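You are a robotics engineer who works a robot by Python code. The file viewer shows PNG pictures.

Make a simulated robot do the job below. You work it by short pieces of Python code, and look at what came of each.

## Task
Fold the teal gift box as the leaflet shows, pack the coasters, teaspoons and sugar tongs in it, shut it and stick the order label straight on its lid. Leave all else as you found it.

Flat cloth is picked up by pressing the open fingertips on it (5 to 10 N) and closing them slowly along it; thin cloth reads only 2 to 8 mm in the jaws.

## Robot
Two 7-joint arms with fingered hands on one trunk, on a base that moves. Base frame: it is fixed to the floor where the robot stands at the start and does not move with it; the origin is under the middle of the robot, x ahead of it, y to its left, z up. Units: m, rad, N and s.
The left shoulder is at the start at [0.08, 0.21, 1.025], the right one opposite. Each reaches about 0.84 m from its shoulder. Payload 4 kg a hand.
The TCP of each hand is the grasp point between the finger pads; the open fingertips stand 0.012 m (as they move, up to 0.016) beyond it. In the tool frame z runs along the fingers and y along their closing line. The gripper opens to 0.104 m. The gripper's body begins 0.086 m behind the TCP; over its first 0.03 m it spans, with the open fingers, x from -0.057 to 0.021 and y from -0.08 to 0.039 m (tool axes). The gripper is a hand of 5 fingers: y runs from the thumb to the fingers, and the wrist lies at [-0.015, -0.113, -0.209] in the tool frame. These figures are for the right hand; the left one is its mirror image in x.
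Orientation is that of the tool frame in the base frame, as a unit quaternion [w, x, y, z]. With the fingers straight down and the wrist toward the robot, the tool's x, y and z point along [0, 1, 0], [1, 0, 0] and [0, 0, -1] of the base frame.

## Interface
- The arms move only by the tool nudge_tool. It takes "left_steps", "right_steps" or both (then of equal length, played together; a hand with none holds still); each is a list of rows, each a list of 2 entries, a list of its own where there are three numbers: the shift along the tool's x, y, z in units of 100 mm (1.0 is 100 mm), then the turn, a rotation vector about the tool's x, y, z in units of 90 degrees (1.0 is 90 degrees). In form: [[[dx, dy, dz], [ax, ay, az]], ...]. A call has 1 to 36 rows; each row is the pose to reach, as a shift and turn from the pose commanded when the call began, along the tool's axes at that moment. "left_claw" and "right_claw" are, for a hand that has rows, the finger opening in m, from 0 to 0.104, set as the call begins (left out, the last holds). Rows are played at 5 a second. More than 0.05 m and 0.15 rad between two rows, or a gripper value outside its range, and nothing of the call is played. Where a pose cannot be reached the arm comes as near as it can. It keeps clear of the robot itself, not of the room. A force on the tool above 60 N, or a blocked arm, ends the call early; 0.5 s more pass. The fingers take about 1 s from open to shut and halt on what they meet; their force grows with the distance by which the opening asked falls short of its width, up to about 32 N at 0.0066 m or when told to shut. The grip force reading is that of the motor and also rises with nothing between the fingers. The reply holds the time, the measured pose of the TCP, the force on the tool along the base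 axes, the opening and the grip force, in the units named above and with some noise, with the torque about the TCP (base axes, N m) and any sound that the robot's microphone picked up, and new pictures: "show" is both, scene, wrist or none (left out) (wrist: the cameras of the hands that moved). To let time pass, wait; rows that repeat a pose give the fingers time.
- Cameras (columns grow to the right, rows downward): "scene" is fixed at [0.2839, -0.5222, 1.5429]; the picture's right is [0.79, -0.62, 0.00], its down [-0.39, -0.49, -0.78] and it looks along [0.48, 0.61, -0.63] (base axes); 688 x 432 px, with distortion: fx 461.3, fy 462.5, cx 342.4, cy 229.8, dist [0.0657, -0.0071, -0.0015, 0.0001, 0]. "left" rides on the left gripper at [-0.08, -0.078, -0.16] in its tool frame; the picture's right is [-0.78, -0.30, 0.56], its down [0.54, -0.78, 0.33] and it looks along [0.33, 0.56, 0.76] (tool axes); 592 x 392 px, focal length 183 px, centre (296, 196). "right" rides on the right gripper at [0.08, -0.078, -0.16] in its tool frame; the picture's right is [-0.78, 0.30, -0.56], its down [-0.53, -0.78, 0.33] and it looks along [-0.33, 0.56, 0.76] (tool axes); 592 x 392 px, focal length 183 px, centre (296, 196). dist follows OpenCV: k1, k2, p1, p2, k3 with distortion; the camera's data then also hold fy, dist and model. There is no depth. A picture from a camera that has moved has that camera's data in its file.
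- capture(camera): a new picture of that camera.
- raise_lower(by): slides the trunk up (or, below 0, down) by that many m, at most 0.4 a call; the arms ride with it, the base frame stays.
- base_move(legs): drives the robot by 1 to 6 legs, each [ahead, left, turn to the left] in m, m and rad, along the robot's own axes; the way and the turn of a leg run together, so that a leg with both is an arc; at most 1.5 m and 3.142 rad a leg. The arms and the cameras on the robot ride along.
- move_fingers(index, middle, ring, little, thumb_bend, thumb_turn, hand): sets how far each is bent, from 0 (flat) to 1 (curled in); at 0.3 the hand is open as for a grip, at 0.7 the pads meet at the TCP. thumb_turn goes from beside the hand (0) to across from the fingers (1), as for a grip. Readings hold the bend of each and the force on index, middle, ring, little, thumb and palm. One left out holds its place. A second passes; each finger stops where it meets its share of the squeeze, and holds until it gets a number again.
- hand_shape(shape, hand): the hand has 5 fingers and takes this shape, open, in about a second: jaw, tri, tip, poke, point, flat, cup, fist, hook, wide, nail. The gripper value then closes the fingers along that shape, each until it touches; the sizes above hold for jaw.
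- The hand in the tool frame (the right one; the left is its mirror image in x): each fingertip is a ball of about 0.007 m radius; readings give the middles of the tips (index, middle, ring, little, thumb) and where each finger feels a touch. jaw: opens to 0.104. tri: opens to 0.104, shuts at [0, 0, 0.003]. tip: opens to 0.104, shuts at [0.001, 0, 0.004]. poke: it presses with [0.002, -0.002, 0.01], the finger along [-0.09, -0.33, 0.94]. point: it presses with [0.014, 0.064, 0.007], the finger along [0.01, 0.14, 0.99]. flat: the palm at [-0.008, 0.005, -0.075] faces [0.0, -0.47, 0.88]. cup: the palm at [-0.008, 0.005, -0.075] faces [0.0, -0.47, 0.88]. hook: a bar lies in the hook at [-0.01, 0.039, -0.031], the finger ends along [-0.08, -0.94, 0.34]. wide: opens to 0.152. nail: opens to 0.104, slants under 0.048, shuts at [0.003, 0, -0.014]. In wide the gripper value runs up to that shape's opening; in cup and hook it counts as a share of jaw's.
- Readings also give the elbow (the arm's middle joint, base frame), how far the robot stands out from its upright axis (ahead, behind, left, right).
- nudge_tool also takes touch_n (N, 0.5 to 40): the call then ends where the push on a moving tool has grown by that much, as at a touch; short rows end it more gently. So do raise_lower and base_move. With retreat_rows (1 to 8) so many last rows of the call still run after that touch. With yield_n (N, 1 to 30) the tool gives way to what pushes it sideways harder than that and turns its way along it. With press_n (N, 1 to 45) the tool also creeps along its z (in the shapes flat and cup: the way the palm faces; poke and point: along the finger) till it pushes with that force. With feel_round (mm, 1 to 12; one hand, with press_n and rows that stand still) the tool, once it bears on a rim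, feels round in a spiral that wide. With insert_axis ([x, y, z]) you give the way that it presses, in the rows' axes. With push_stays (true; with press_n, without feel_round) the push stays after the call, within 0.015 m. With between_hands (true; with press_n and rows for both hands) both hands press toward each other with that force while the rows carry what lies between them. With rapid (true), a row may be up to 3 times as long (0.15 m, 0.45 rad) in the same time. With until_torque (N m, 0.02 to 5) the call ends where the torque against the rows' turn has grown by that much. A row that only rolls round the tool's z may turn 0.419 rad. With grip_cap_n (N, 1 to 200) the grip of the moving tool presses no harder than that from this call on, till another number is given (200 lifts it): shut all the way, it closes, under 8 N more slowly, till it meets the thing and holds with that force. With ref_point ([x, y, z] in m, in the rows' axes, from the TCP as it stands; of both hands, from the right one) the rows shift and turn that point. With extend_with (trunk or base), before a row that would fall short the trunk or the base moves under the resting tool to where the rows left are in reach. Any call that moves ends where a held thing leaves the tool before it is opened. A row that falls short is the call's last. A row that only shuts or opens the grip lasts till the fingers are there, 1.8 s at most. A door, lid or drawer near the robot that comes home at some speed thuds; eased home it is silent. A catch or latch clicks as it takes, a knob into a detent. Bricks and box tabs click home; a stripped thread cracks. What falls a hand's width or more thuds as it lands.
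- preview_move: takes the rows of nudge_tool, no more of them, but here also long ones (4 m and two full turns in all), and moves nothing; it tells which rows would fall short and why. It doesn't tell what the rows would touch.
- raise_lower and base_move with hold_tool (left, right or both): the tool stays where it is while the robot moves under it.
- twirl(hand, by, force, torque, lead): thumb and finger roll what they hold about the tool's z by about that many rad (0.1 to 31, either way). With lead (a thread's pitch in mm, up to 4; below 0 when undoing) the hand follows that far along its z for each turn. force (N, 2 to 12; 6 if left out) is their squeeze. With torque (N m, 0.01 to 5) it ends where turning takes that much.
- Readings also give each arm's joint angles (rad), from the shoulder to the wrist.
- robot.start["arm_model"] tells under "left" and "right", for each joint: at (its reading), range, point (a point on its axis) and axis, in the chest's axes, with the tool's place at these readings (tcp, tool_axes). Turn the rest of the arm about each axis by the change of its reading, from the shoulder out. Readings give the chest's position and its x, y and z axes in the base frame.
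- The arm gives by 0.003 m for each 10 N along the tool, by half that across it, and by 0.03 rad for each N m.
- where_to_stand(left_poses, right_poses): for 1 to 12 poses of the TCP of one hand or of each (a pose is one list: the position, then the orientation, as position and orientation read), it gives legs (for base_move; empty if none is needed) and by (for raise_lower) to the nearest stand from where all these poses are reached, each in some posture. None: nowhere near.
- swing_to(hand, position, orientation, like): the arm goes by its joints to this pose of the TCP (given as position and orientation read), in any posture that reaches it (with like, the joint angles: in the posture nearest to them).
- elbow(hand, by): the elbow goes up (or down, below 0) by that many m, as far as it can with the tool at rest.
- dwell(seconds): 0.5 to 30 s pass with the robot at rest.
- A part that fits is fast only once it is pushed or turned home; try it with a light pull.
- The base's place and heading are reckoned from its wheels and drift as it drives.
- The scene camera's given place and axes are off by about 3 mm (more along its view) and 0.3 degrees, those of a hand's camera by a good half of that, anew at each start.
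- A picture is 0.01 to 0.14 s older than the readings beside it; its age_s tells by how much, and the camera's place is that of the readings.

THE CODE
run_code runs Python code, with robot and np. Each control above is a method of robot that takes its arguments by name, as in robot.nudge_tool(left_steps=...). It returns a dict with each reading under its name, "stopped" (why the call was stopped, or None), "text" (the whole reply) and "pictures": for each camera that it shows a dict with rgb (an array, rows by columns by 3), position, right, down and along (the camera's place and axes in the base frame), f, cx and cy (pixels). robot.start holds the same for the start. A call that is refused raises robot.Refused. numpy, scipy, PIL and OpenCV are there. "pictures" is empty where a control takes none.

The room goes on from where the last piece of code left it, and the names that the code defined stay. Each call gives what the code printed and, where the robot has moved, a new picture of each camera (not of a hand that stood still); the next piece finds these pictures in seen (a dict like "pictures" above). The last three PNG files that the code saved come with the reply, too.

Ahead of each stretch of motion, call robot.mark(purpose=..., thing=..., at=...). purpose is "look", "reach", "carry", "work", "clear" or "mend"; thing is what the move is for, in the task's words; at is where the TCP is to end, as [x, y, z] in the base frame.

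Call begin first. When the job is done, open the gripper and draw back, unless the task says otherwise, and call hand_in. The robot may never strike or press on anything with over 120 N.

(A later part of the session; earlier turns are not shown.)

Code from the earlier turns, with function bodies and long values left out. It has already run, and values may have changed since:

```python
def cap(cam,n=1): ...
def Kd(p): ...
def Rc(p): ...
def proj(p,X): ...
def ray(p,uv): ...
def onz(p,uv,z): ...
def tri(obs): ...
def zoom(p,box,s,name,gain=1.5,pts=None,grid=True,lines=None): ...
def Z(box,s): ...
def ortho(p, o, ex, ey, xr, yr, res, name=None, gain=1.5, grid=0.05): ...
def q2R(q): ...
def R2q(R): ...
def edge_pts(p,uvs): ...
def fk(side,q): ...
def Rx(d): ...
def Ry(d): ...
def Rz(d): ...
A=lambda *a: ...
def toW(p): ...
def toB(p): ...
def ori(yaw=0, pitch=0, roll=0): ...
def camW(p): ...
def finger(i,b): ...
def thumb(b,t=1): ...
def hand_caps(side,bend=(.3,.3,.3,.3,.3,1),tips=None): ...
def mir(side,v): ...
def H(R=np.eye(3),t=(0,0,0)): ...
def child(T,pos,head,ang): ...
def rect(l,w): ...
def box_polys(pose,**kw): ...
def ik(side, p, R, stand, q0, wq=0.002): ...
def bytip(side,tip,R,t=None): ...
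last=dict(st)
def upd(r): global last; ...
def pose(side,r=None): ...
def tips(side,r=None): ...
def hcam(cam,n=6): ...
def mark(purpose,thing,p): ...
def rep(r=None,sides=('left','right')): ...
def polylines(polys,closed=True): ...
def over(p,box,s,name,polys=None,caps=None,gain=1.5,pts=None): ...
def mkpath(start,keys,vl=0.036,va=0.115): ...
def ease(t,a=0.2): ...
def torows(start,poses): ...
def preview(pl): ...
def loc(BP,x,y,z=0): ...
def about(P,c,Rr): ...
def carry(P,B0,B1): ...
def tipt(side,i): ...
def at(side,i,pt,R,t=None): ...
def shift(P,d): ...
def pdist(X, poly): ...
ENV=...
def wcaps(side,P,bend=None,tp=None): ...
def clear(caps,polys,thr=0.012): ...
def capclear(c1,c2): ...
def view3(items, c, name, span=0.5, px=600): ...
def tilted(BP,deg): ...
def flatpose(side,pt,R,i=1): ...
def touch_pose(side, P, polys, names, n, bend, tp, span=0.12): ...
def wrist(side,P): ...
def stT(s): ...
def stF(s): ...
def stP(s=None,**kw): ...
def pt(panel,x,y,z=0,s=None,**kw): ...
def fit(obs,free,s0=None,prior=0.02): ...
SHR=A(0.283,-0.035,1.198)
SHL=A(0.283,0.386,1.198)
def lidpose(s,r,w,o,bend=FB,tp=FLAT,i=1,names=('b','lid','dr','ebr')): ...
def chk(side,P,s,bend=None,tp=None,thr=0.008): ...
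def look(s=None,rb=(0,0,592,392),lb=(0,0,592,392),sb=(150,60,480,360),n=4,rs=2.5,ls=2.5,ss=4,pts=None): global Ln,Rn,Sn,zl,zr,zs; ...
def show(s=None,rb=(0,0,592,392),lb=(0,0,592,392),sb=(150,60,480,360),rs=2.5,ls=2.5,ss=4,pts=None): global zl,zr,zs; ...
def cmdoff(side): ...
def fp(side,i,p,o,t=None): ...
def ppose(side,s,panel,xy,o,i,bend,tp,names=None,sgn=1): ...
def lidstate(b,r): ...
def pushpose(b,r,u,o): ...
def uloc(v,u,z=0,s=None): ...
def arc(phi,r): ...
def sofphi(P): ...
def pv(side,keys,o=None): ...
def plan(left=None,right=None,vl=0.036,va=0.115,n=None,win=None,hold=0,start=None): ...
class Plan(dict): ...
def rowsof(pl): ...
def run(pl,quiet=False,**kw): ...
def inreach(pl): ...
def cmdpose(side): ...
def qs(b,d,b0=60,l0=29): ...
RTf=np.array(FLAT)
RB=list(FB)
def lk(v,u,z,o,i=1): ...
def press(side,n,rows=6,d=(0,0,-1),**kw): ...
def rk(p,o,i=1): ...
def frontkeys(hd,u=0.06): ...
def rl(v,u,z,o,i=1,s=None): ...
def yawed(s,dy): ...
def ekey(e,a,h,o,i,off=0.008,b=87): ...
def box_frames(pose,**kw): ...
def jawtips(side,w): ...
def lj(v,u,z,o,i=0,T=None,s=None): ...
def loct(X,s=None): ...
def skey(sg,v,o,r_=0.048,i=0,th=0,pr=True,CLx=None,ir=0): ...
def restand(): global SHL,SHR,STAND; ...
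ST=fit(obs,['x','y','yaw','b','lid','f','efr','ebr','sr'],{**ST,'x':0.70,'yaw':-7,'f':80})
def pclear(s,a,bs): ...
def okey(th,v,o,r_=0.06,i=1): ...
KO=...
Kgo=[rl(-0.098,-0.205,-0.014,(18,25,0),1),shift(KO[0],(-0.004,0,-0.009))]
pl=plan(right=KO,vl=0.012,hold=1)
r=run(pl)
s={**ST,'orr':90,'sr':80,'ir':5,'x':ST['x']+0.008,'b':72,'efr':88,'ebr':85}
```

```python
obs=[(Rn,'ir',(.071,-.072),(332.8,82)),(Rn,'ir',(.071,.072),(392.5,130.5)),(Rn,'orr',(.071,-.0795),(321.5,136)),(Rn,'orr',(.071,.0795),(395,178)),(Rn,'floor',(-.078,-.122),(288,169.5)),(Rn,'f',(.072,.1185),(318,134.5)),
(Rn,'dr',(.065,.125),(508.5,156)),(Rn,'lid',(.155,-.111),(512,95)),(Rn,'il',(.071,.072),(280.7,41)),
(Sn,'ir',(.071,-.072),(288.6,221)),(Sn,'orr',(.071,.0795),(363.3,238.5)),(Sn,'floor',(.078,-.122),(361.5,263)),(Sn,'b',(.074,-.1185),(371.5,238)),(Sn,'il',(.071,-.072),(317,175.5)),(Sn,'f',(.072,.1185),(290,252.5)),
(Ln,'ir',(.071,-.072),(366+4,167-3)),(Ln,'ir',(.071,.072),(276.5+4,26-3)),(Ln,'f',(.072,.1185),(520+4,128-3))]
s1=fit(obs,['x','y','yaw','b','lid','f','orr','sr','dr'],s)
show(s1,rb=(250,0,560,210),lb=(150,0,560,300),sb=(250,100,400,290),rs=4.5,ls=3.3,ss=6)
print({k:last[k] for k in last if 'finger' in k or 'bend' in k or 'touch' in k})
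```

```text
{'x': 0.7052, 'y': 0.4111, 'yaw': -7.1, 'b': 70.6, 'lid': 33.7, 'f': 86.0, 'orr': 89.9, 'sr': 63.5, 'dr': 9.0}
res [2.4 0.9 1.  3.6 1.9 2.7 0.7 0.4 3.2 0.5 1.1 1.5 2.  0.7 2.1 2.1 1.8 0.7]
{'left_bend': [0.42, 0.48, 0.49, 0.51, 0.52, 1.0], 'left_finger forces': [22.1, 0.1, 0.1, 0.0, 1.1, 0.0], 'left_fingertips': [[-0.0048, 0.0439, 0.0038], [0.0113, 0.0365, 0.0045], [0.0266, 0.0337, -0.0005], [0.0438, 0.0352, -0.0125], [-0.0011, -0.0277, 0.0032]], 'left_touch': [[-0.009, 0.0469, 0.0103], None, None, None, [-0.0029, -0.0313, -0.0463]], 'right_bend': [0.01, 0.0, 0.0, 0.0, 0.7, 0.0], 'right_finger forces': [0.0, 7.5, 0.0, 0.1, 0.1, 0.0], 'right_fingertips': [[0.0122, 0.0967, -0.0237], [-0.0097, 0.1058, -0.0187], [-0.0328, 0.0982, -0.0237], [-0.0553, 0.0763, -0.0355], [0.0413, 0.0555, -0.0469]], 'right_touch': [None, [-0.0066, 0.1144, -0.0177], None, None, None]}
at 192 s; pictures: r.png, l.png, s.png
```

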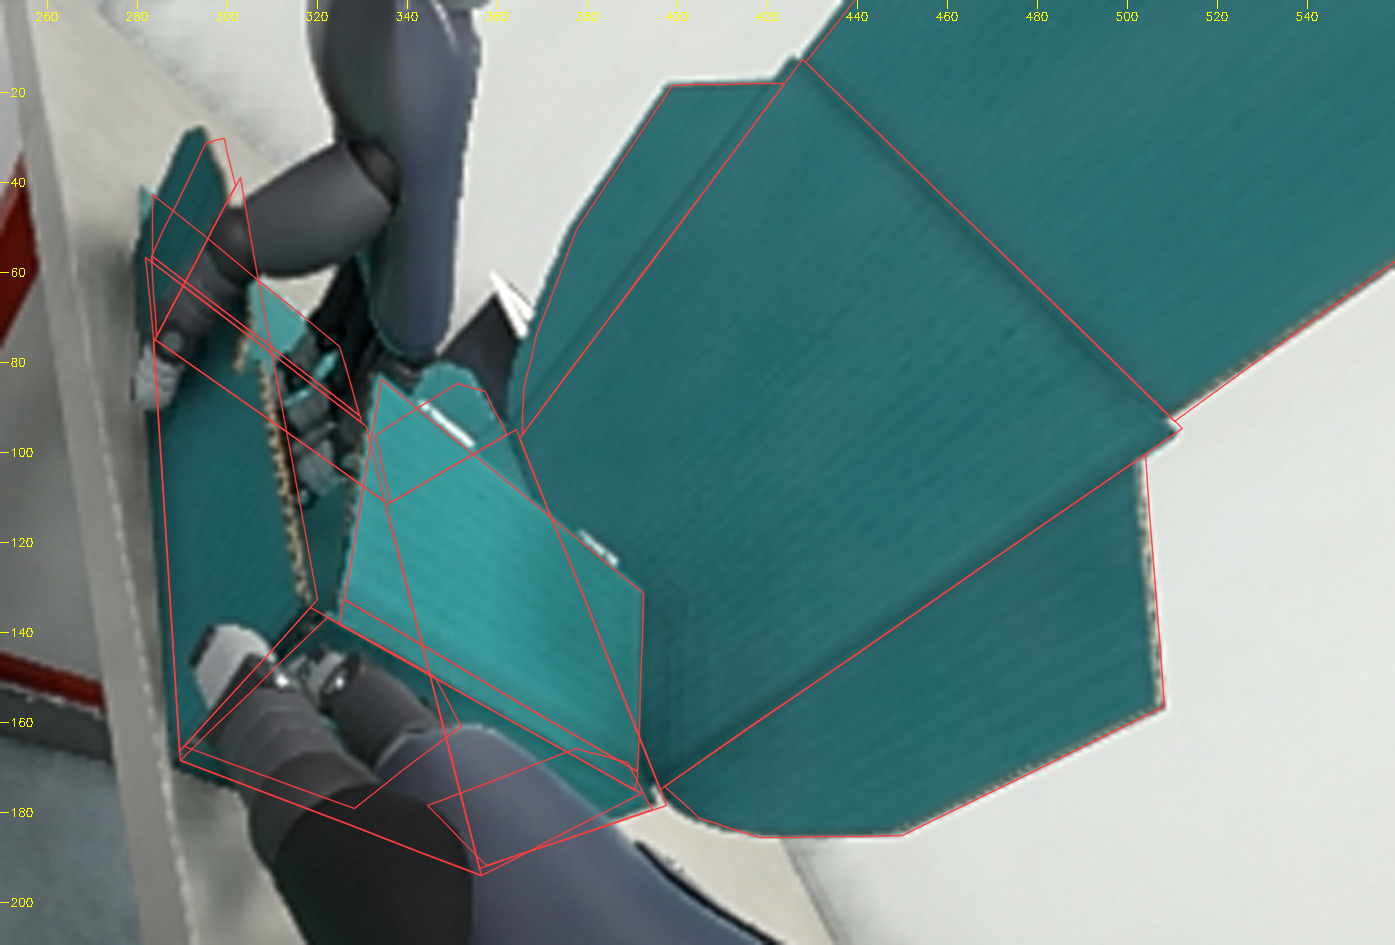

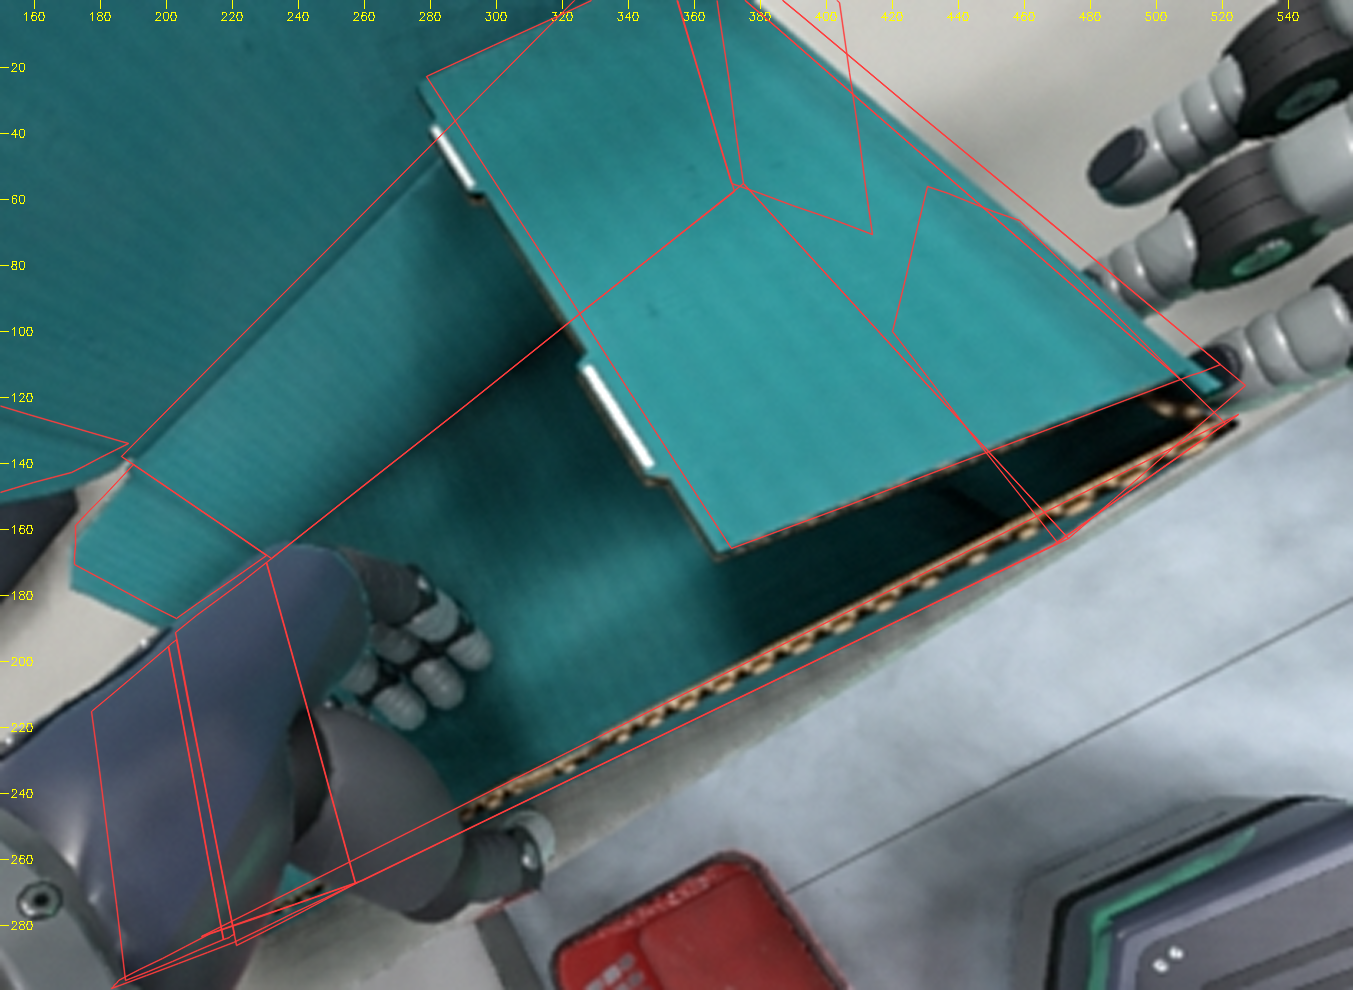

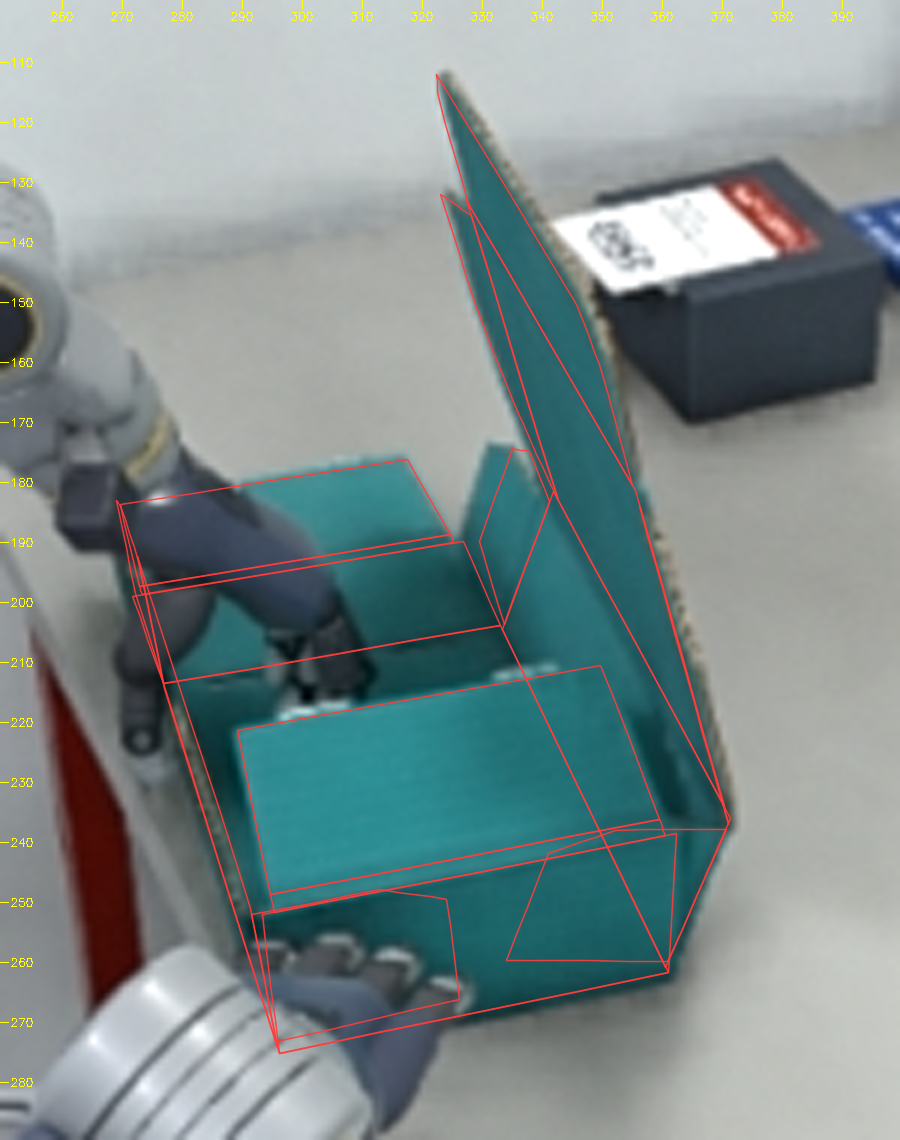

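```python
ST.update(s1); ST.update(efr=90,ebr=98,ebl=0,f=85,x=0.7045)
print(RTf,RB,SHR,SHL)
print('L tips',[loct(t) for t in tips('left')]); print('R tips',[loct(t) for t in tips('right')])
PL=pose('left'); LT=np.array(last['left_fingertips']); LB=last['left_bend']
CL2=wcaps('left',PL,LB,LT)
for b in (70,80,90): print(b,clear(CL2,{k:v for k,v in stP(b=b).items() if k in('lid','tuck','dl','dr','b')},0.05))
for o in [(69,6,0),(69,15,-20),(69,15,20),(65,15,-15),(75,15,-15)]:
    P=rl(0.09,-0.108,0.05,o,i=0); print(o,[loct(P[0]+P[1]@t) for t in RTf],np.round(wrist('right',P),2),round(np.linalg.norm(wrist('right',P)-SHR),3))
```

```text
[[ 0.0118  0.0961 -0.0248]
 [-0.0113  0.1057 -0.0189]
 [-0.0318  0.0978 -0.0237]
 [-0.0536  0.0732 -0.033 ]
 [ 0.0408  0.056  -0.0479]] [0, 0, 0, 0, 0.7, 0] [ 0.2143 -0.0358  1.1984] [0.2136 0.3842 1.1984]
L tips [array([-0.024,  0.036,  0.01 ]), array([-0.033,  0.051,  0.011]), array([-0.035,  0.066,  0.016]), array([-0.032,  0.084,  0.027]), array([-0.095,  0.036,  0.025])]
R tips [array([-0.076, -0.133,  0.06 ]), array([-0.052, -0.132,  0.056]), array([-0.033, -0.148,  0.06 ]), array([-0.021, -0.178,  0.069]), array([-0.119, -0.163,  0.078])]
70 {}
80 {}
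90 {'wrist/tuck': 44}
(69, 6, 0) [array([ 0.09 , -0.108,  0.05 ]), array([ 0.115, -0.107,  0.045]), array([ 0.131, -0.122,  0.049]), array([ 0.143, -0.153,  0.056]), array([ 0.048, -0.137,  0.069])] [0.7  0.08 1.01] 0.53
(69, 15, -20) [array([ 0.09 , -0.108,  0.05 ]), array([ 0.115, -0.106,  0.055]), array([ 0.129, -0.121,  0.064]), array([ 0.138, -0.152,  0.074]), array([ 0.045, -0.139,  0.051])] [0.65 0.08 0.98] 0.501
(69, 15, 20) [array([ 0.09 , -0.108,  0.05 ]), array([ 0.113, -0.105,  0.039]), array([ 0.129, -0.121,  0.035]), array([ 0.139, -0.153,  0.03 ]), array([ 0.052, -0.141,  0.071])] [0.72 0.04 0.96] 0.567
(65, 15, -15) [array([ 0.09 , -0.108,  0.05 ]), array([ 0.116, -0.108,  0.053]), array([ 0.129, -0.124,  0.061]), array([ 0.137, -0.156,  0.069]), array([ 0.043, -0.135,  0.054])] [0.64 0.08 0.98] 0.497
(75, 15, -15) [array([ 0.09 , -0.108,  0.05 ]), array([ 0.115, -0.104,  0.053]), array([ 0.131, -0.117,  0.061]), array([ 0.144, -0.148,  0.069]), array([ 0.048, -0.143,  0.054])] [0.68 0.06 0.98] 0.526
at 192 s; pictures: none, as the robot has not moved
```

```python
o=(70,15,-15)
KN=[rl(-0.06,-0.150,0.05,(69,9,-5),i=0),rl(0.0,-0.160,0.043,o,i=0),rl(0.085,-0.160,0.042,o,i=0),rl(0.113,-0.142,0.042,o,i=0),rl(0.113,-0.112,0.043,o,i=0),rl(0.105,-0.104,0.044,o,i=0),rl(0.094,-0.104,0.045,o,i=0)]
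c0=cmdpose('right')
pl=plan(right=KN,start={'right':c0},vl=0.025)
print(len(pl['right']),inreach(pl))
for P in pl['right']:
    C=wcaps('right',P,RB,RTf); print(loct(P[0]+P[1]@RTf[0]),loct(P[0]+P[1]@RTf[4]),clear(C,{**{k:v for k,v in stP().items() if k in('b','dr','lid','orr')},**ENV},0.012))
```

```text
14 True
[-0.075 -0.135  0.058] [-0.117 -0.164  0.076] {'f1/orr': 5, 'f0/orr': 6}
[-0.068 -0.144  0.053] [-0.111 -0.173  0.069] {}
[-0.054 -0.152  0.048] [-0.098 -0.182  0.061] {}
[-0.035 -0.157  0.045] [-0.079 -0.187  0.054] {}
[-0.013 -0.159  0.043] [-0.058 -0.19   0.049] {}
[ 0.009 -0.16   0.043] [-0.035 -0.192  0.047] {}
[ 0.034 -0.161  0.042] [-0.011 -0.193  0.046] {}
[ 0.059 -0.162  0.042] [ 0.014 -0.193  0.046] {}
[ 0.083 -0.16   0.042] [ 0.038 -0.192  0.046] {}
[ 0.107 -0.15   0.042] [ 0.063 -0.181  0.046] {}
[ 0.114 -0.13   0.042] [ 0.069 -0.161  0.046] {}
[ 0.111 -0.108  0.043] [ 0.066 -0.139  0.047] {'f0/b': 2, 'th/orr': 9}
[ 0.099 -0.104  0.045] [ 0.054 -0.135  0.049] {'f0/b': -7, 'f0/orr': 3, 'th/orr': 5, 'f1/b': 6, 'f1/dr': 9}
[ 0.094 -0.104  0.045] [ 0.049 -0.135  0.049] {'f0/b': -7, 'f0/orr': -1, 'f1/b': 3, 'th/orr': 6, 'f1/dr': 8, 'f1/lid': 10}
at 192 s; pictures: scene
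```

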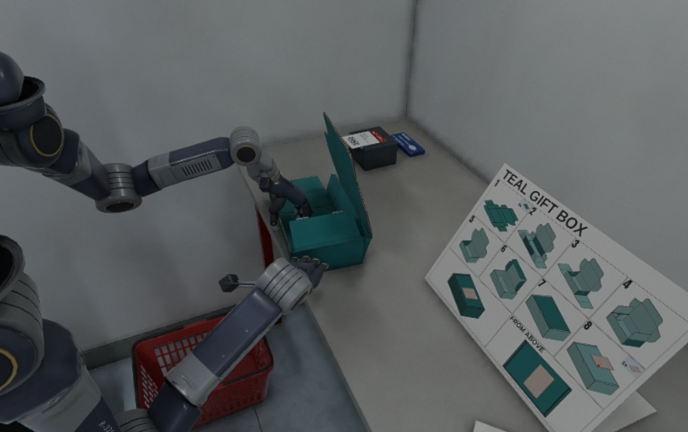

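```python
mark('work','back wall of the teal gift box',KN[-1][0])
pl=plan(right=KN,start={'right':c0},vl=0.022,hold=1)
assert inreach(pl)
r=run(pl)
print(last['right_finger forces'],last['right_touch'],last['left_finger forces'],last['left_bend'])
look({**ST,'b':86,'sr':80,'ir':10},rb=(100,0,592,330),lb=(150,0,592,330),sb=(250,100,420,300),rs=3,ls=3,ss=6)
```

```text
t 193.1 stopped: stopped in row 4 (left hand): the held thing left the tool; the commanded pose is now the measured one []
right p [0.5866 0.1935 0.82  ] F [ 0.4 -0.8 -0.7] ff [0.1, 1.9, 0.1, 0.1, 0.1, 0.0] bend [0.01, 0.0, 0.0, 0.0, 0.7, 0.0] w 0.0959 q [-0.08  0.25 -0.26  1.64  0.56 -1.25 -0.74]
["right joints allow a turn about the tool's z of: [3.84, -2.793]", 'stopped in row 4 (left hand): the held thing left the tool; the commanded pose is now the measured one']
 err right [-180.2  -15.    18.9] mm [ 0.4 14.7 -2. ] rows 17
[0.1, 1.9, 0.1, 0.1, 0.1, 0.0] [None, [-0.0079, 0.1157, -0.0204], None, None, None] [26.7, 3.7, 0.0, 0.1, 0.0, 0.0] [0.4, 0.4, 0.4, 0.41, 0.38, 0.99]
at 193 s; pictures: scene, right, left, r.png, l.png, s.png
```

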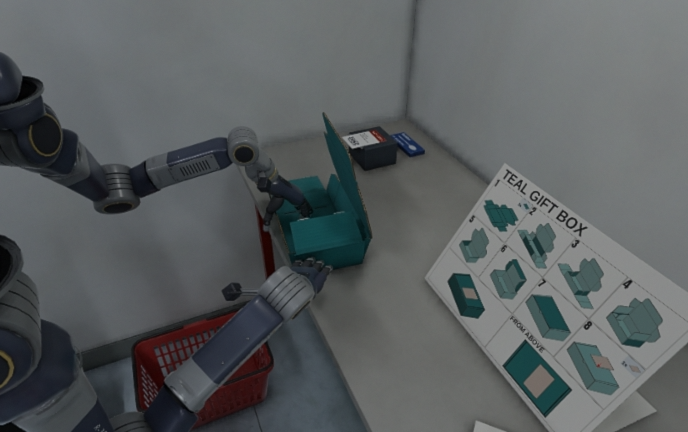

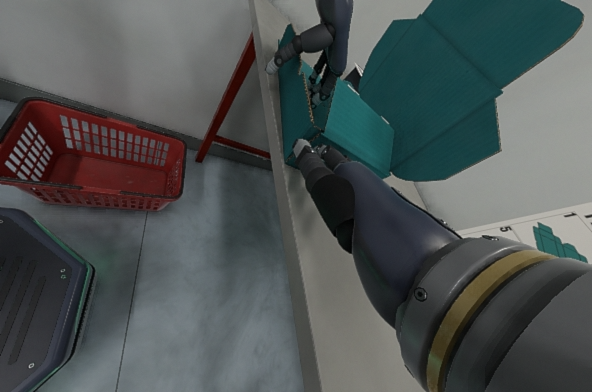

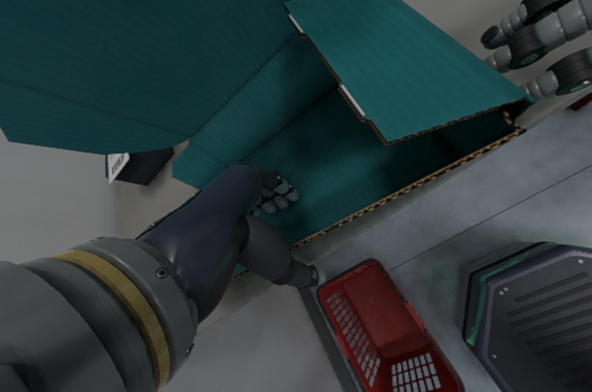

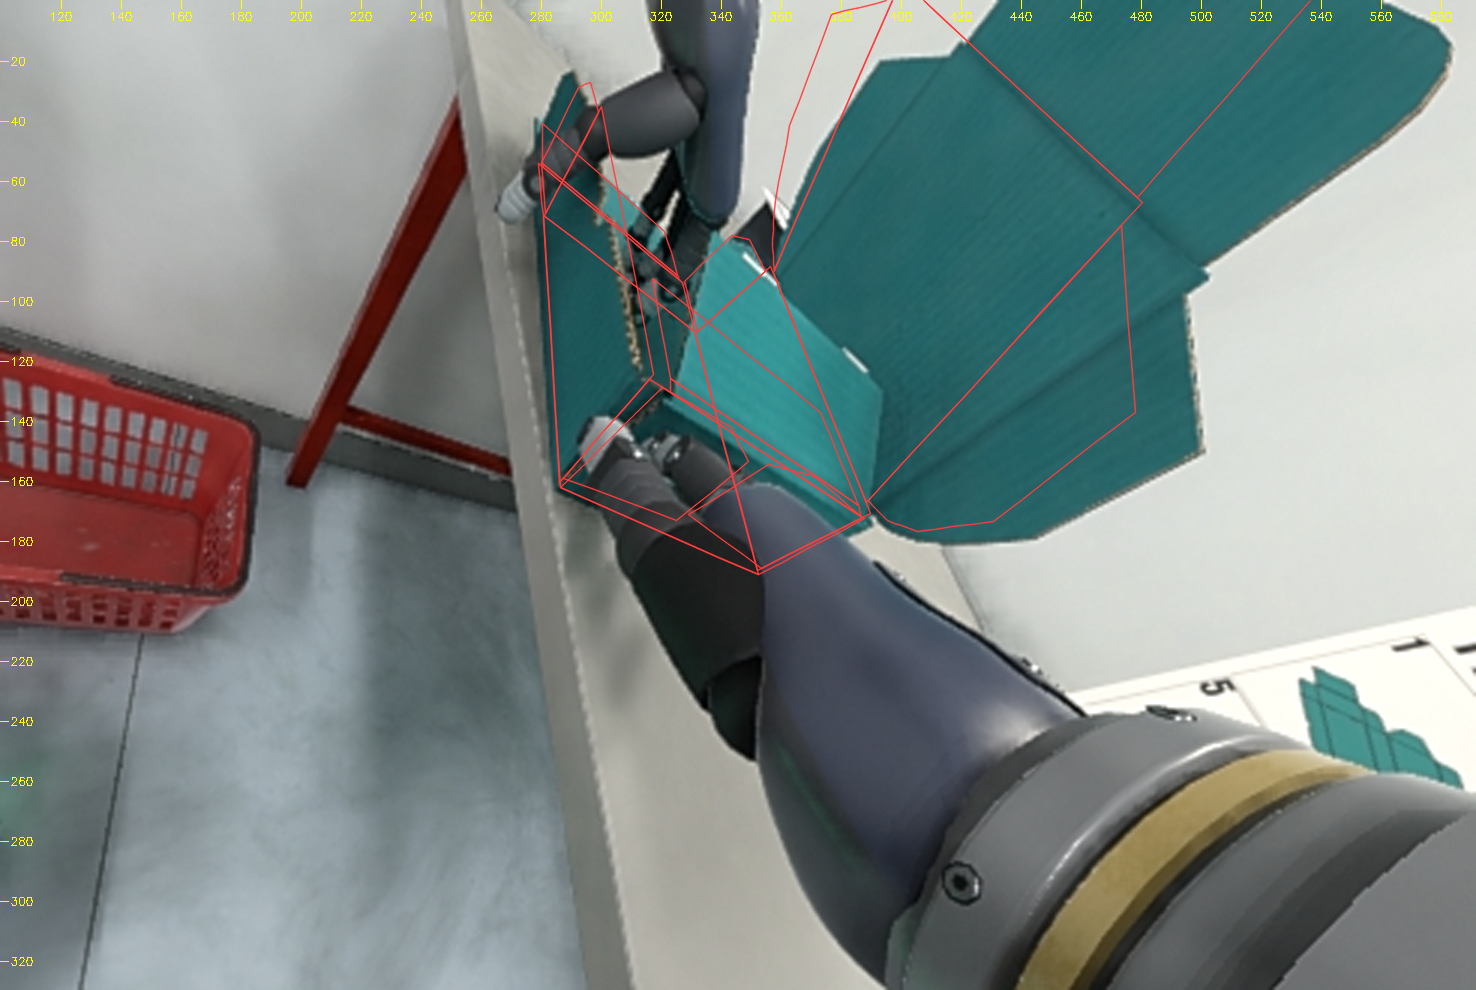

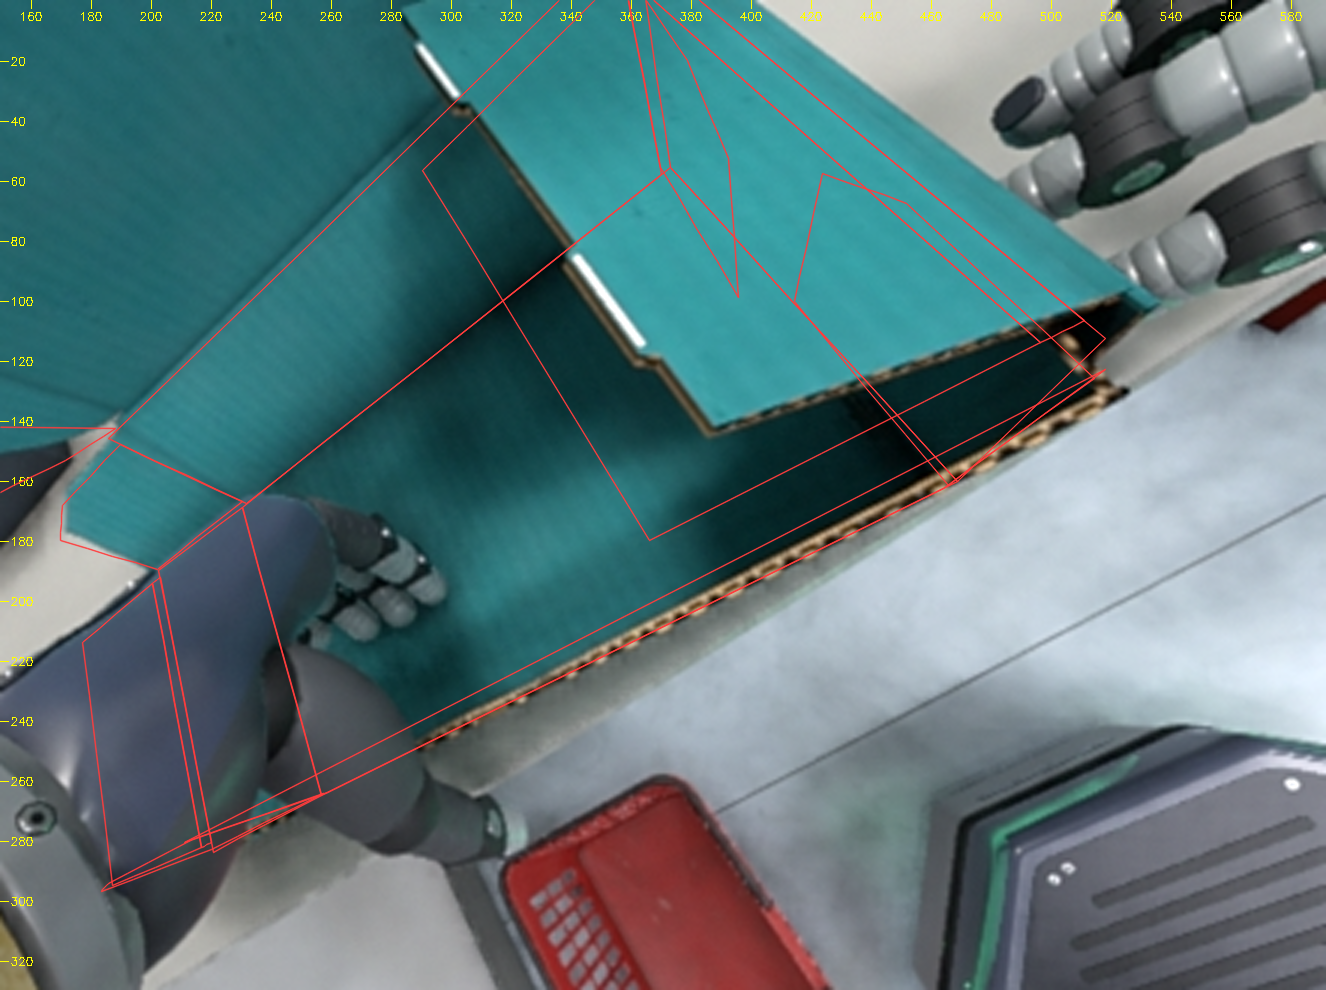

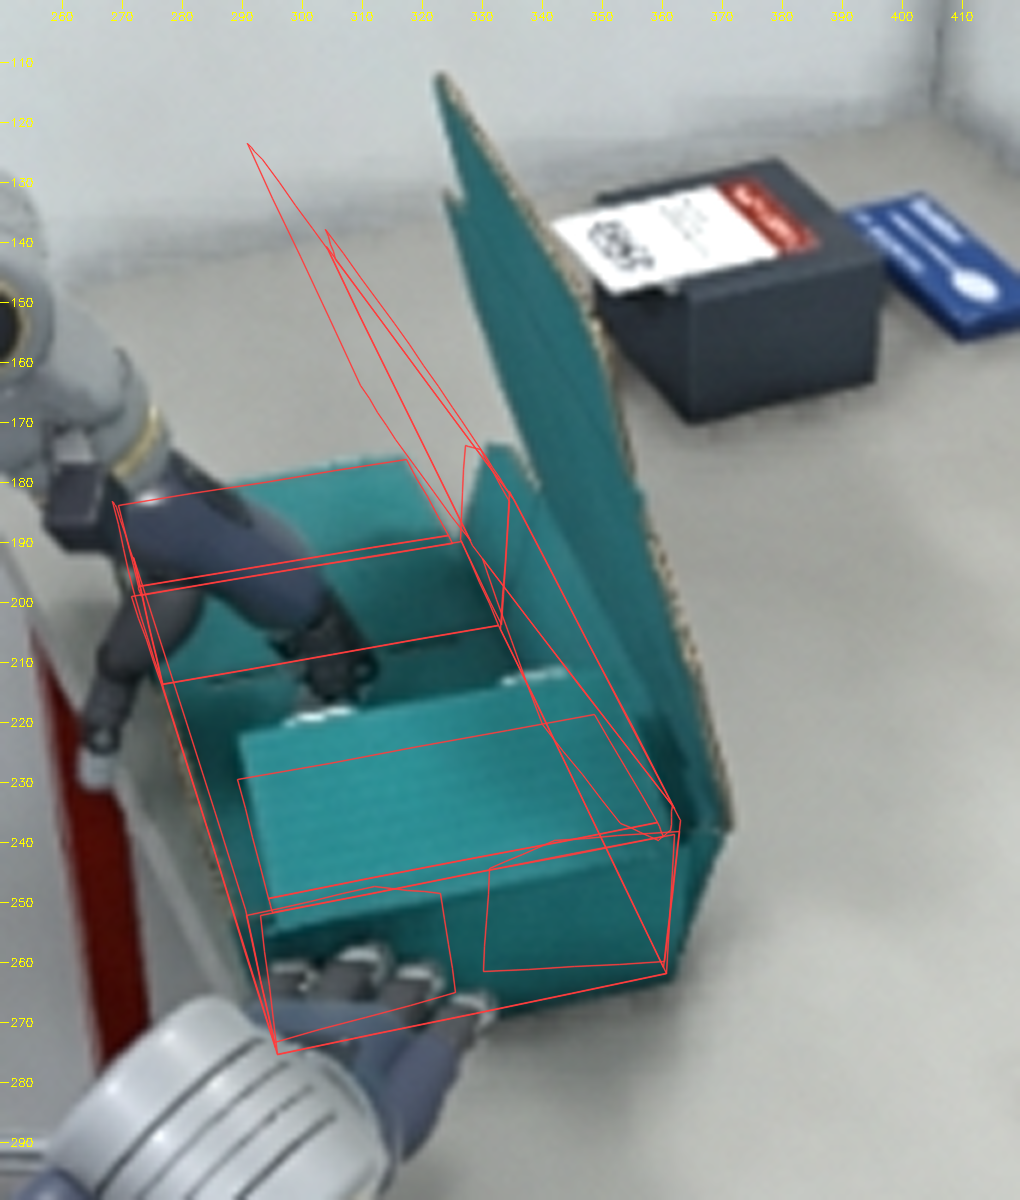

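```python
pl=plan(right=KN[1:],vl=0.022,hold=1)
assert inreach(pl)
r=run(pl)
print(last['right_finger forces'],last['right_touch'],last['left_finger forces'],last['left_bend'])
look({**ST,'b':86,'sr':80,'ir':10},rb=(100,0,592,330),lb=(150,0,592,330),sb=(250,100,420,300),rs=3,ls=3,ss=6)
```

```text
t 196.8 stopped: None []
right p [0.7698 0.2055 0.7999] F [ 5.6 -3.2  0.3] ff [5.3, 0.0, 0.1, 0.0, 2.1, 0.0] bend [0.0, 0.0, 0.0, 0.0, 0.32, 0.0] w 0.0002 q [-0.13  0.67 -0.22  0.91  0.77 -0.84 -1.15]
["right joints allow a turn about the tool's z of: [2.618, -0.873]"]
 err right [ 3.  -2.9 -1.2] mm [ 0.1  0.3 -0.7] rows 16
[5.3, 0.0, 0.1, 0.0, 2.1, 0.0] [[0.0159, 0.0796, -0.0445], None, None, None, [0.049, 0.0622, -0.0478]] [5.3, 20.5, 0.1, 0.0, 0.1, 0.0] [0.39, 0.4, 0.4, 0.42, 0.38, 0.99]
at 197 s; pictures: scene, right, r.png, l.png, s.png
```

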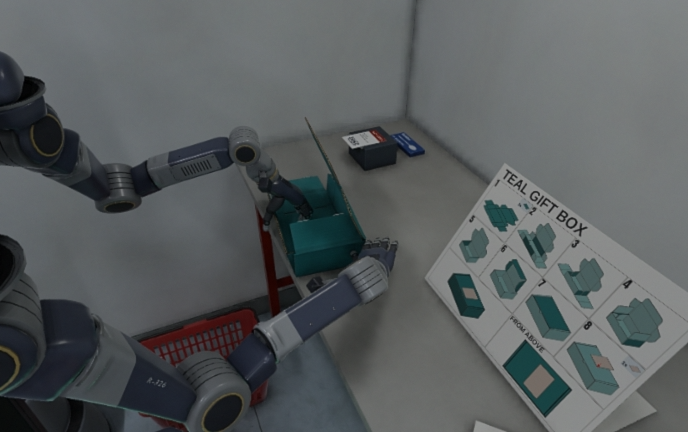

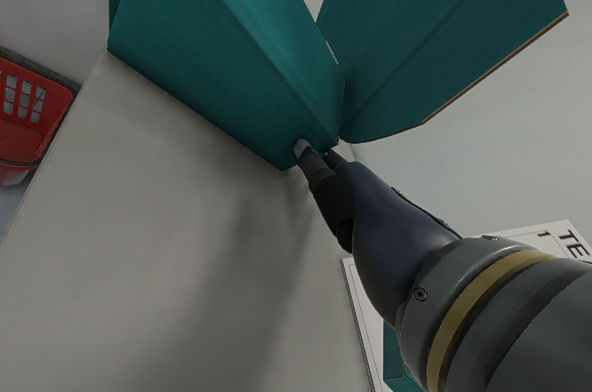

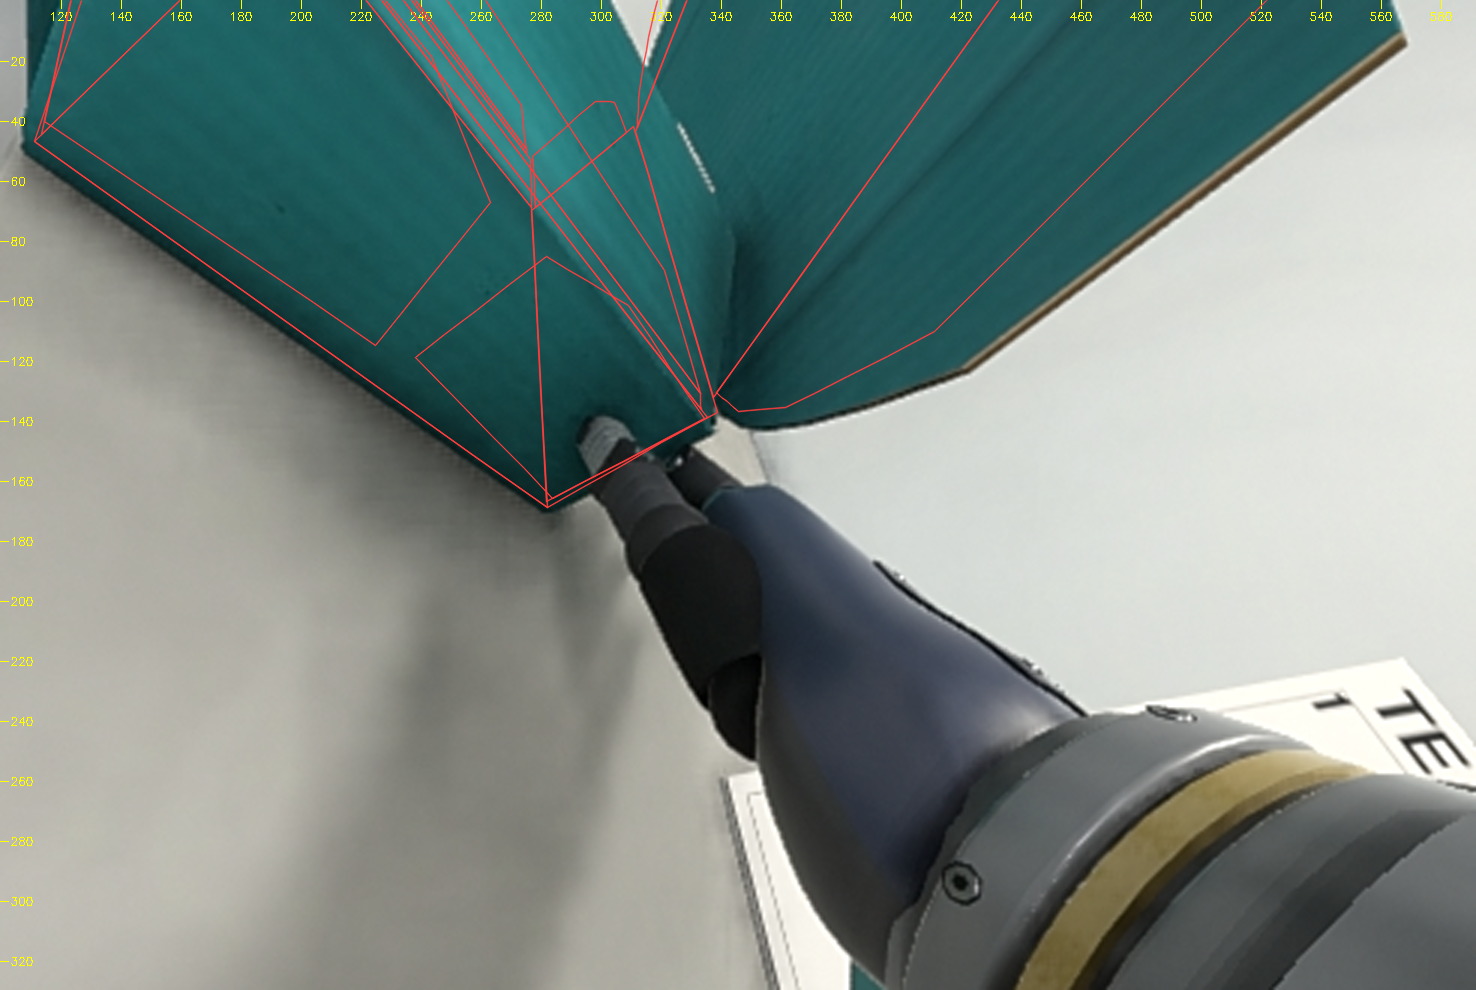

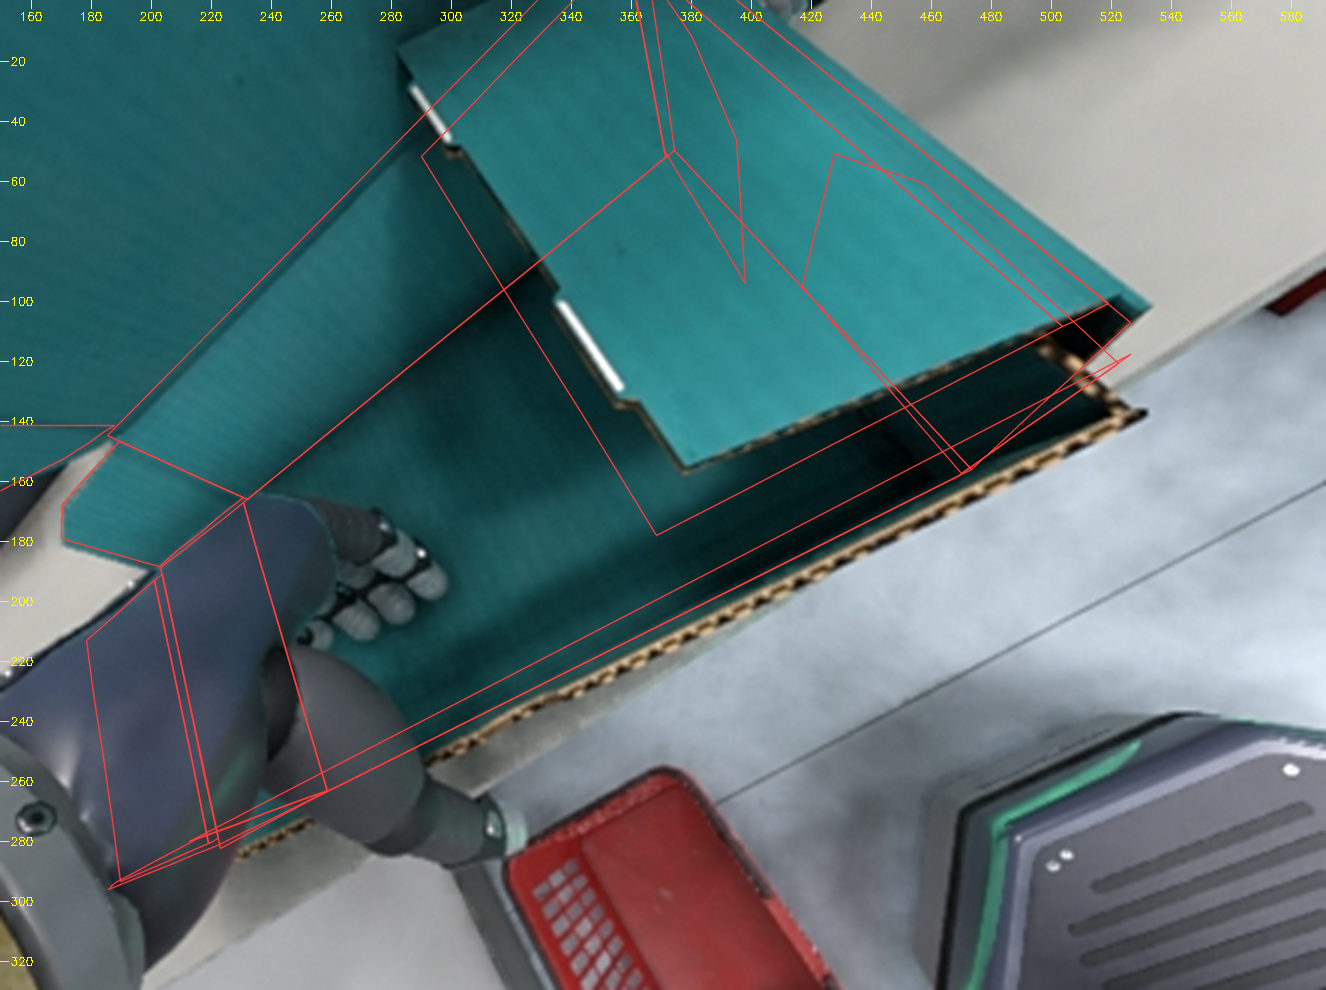

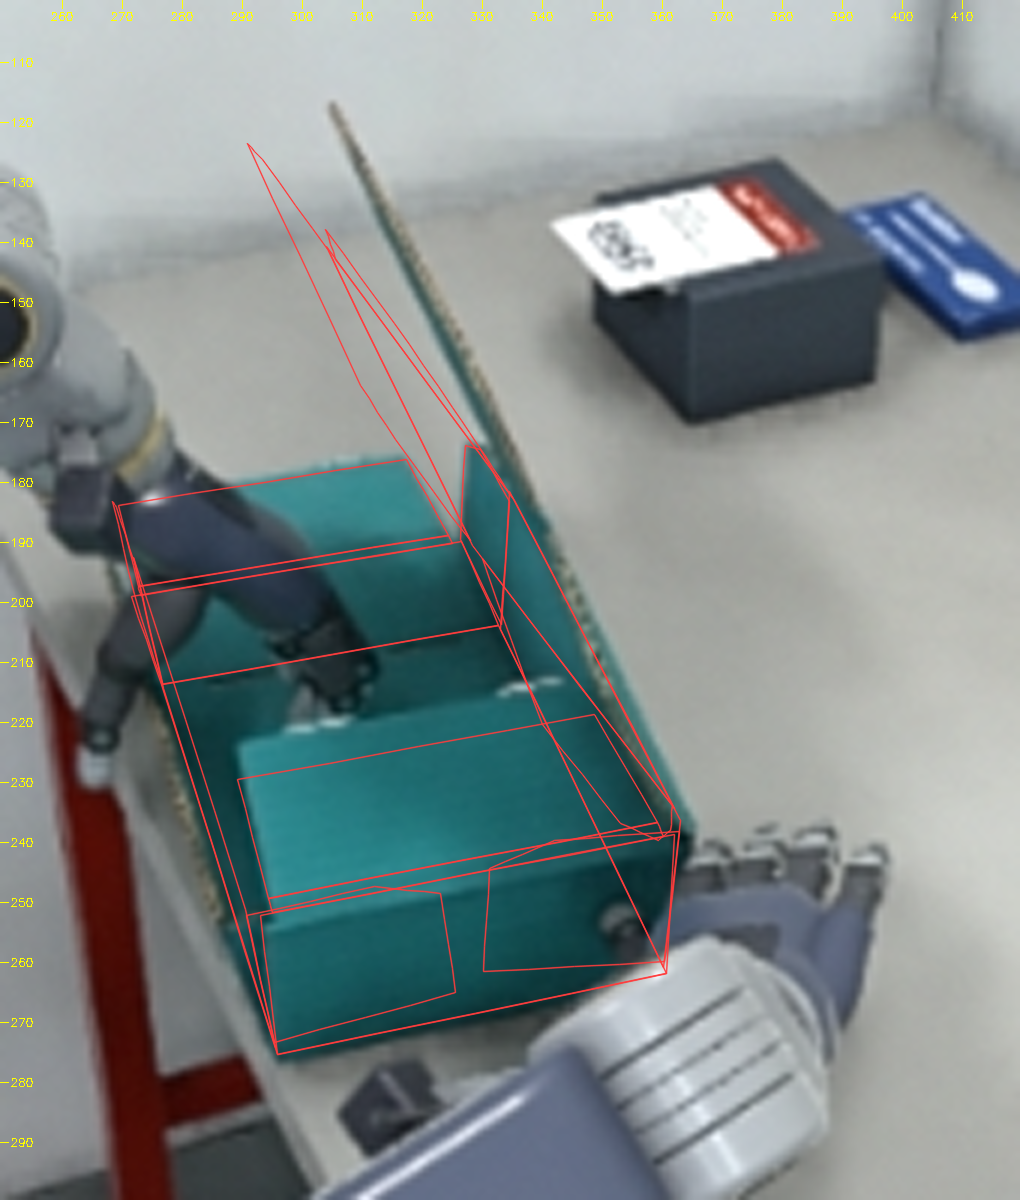

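```python
mark('work','front wall of the teal gift box',pose('left')[0])
r=upd(robot.move_fingers(thumb_bend=0.54,hand='left')); rep(r,['left','right'])
print(last['left_touch'],[loct(t) for t in tips('left')])
look({**ST,'b':85,'lid':27,'orr':85,'sr':70,'ir':10,'f':87},rb=(100,0,592,330),lb=(150,0,592,330),sb=(250,100,420,300),rs=3,ls=3,ss=6)
```

```text
t 198.2 stopped: None []
left p [0.6386 0.4576 0.824 ] F [-3.3  0.3 26.2] ff [4.6, 21.7, 0.0, 0.0, 0.0, 0.0] bend [0.39, 0.4, 0.4, 0.39, 0.47, 0.99] w 0.0656 q [ 1.02  0.72 -1.18  1.55  0.61 -1.37  0.15]
right p [0.7707 0.2063 0.7997] F [ 7.6 -5.7 -0.3] ff [9.1, 0.0, 0.1, 0.0, 0.0, 0.0] bend [0.0, 0.0, 0.0, 0.0, 0.7, 0.0] w 0.0002 q [-0.13  0.67 -0.22  0.91  0.77 -0.84 -1.14]
[[-0.0115, 0.052, 0.0101], [0.0086, 0.0467, 0.0115], None, None, None] [array([-0.025,  0.033,  0.011]), array([-0.026,  0.051,  0.012]), array([-0.027,  0.069,  0.014]), array([-0.023,  0.083,  0.029]), array([-0.103,  0.035,  0.028])]
at 198 s; pictures: scene, right, left, r.png, l.png, s.png
```

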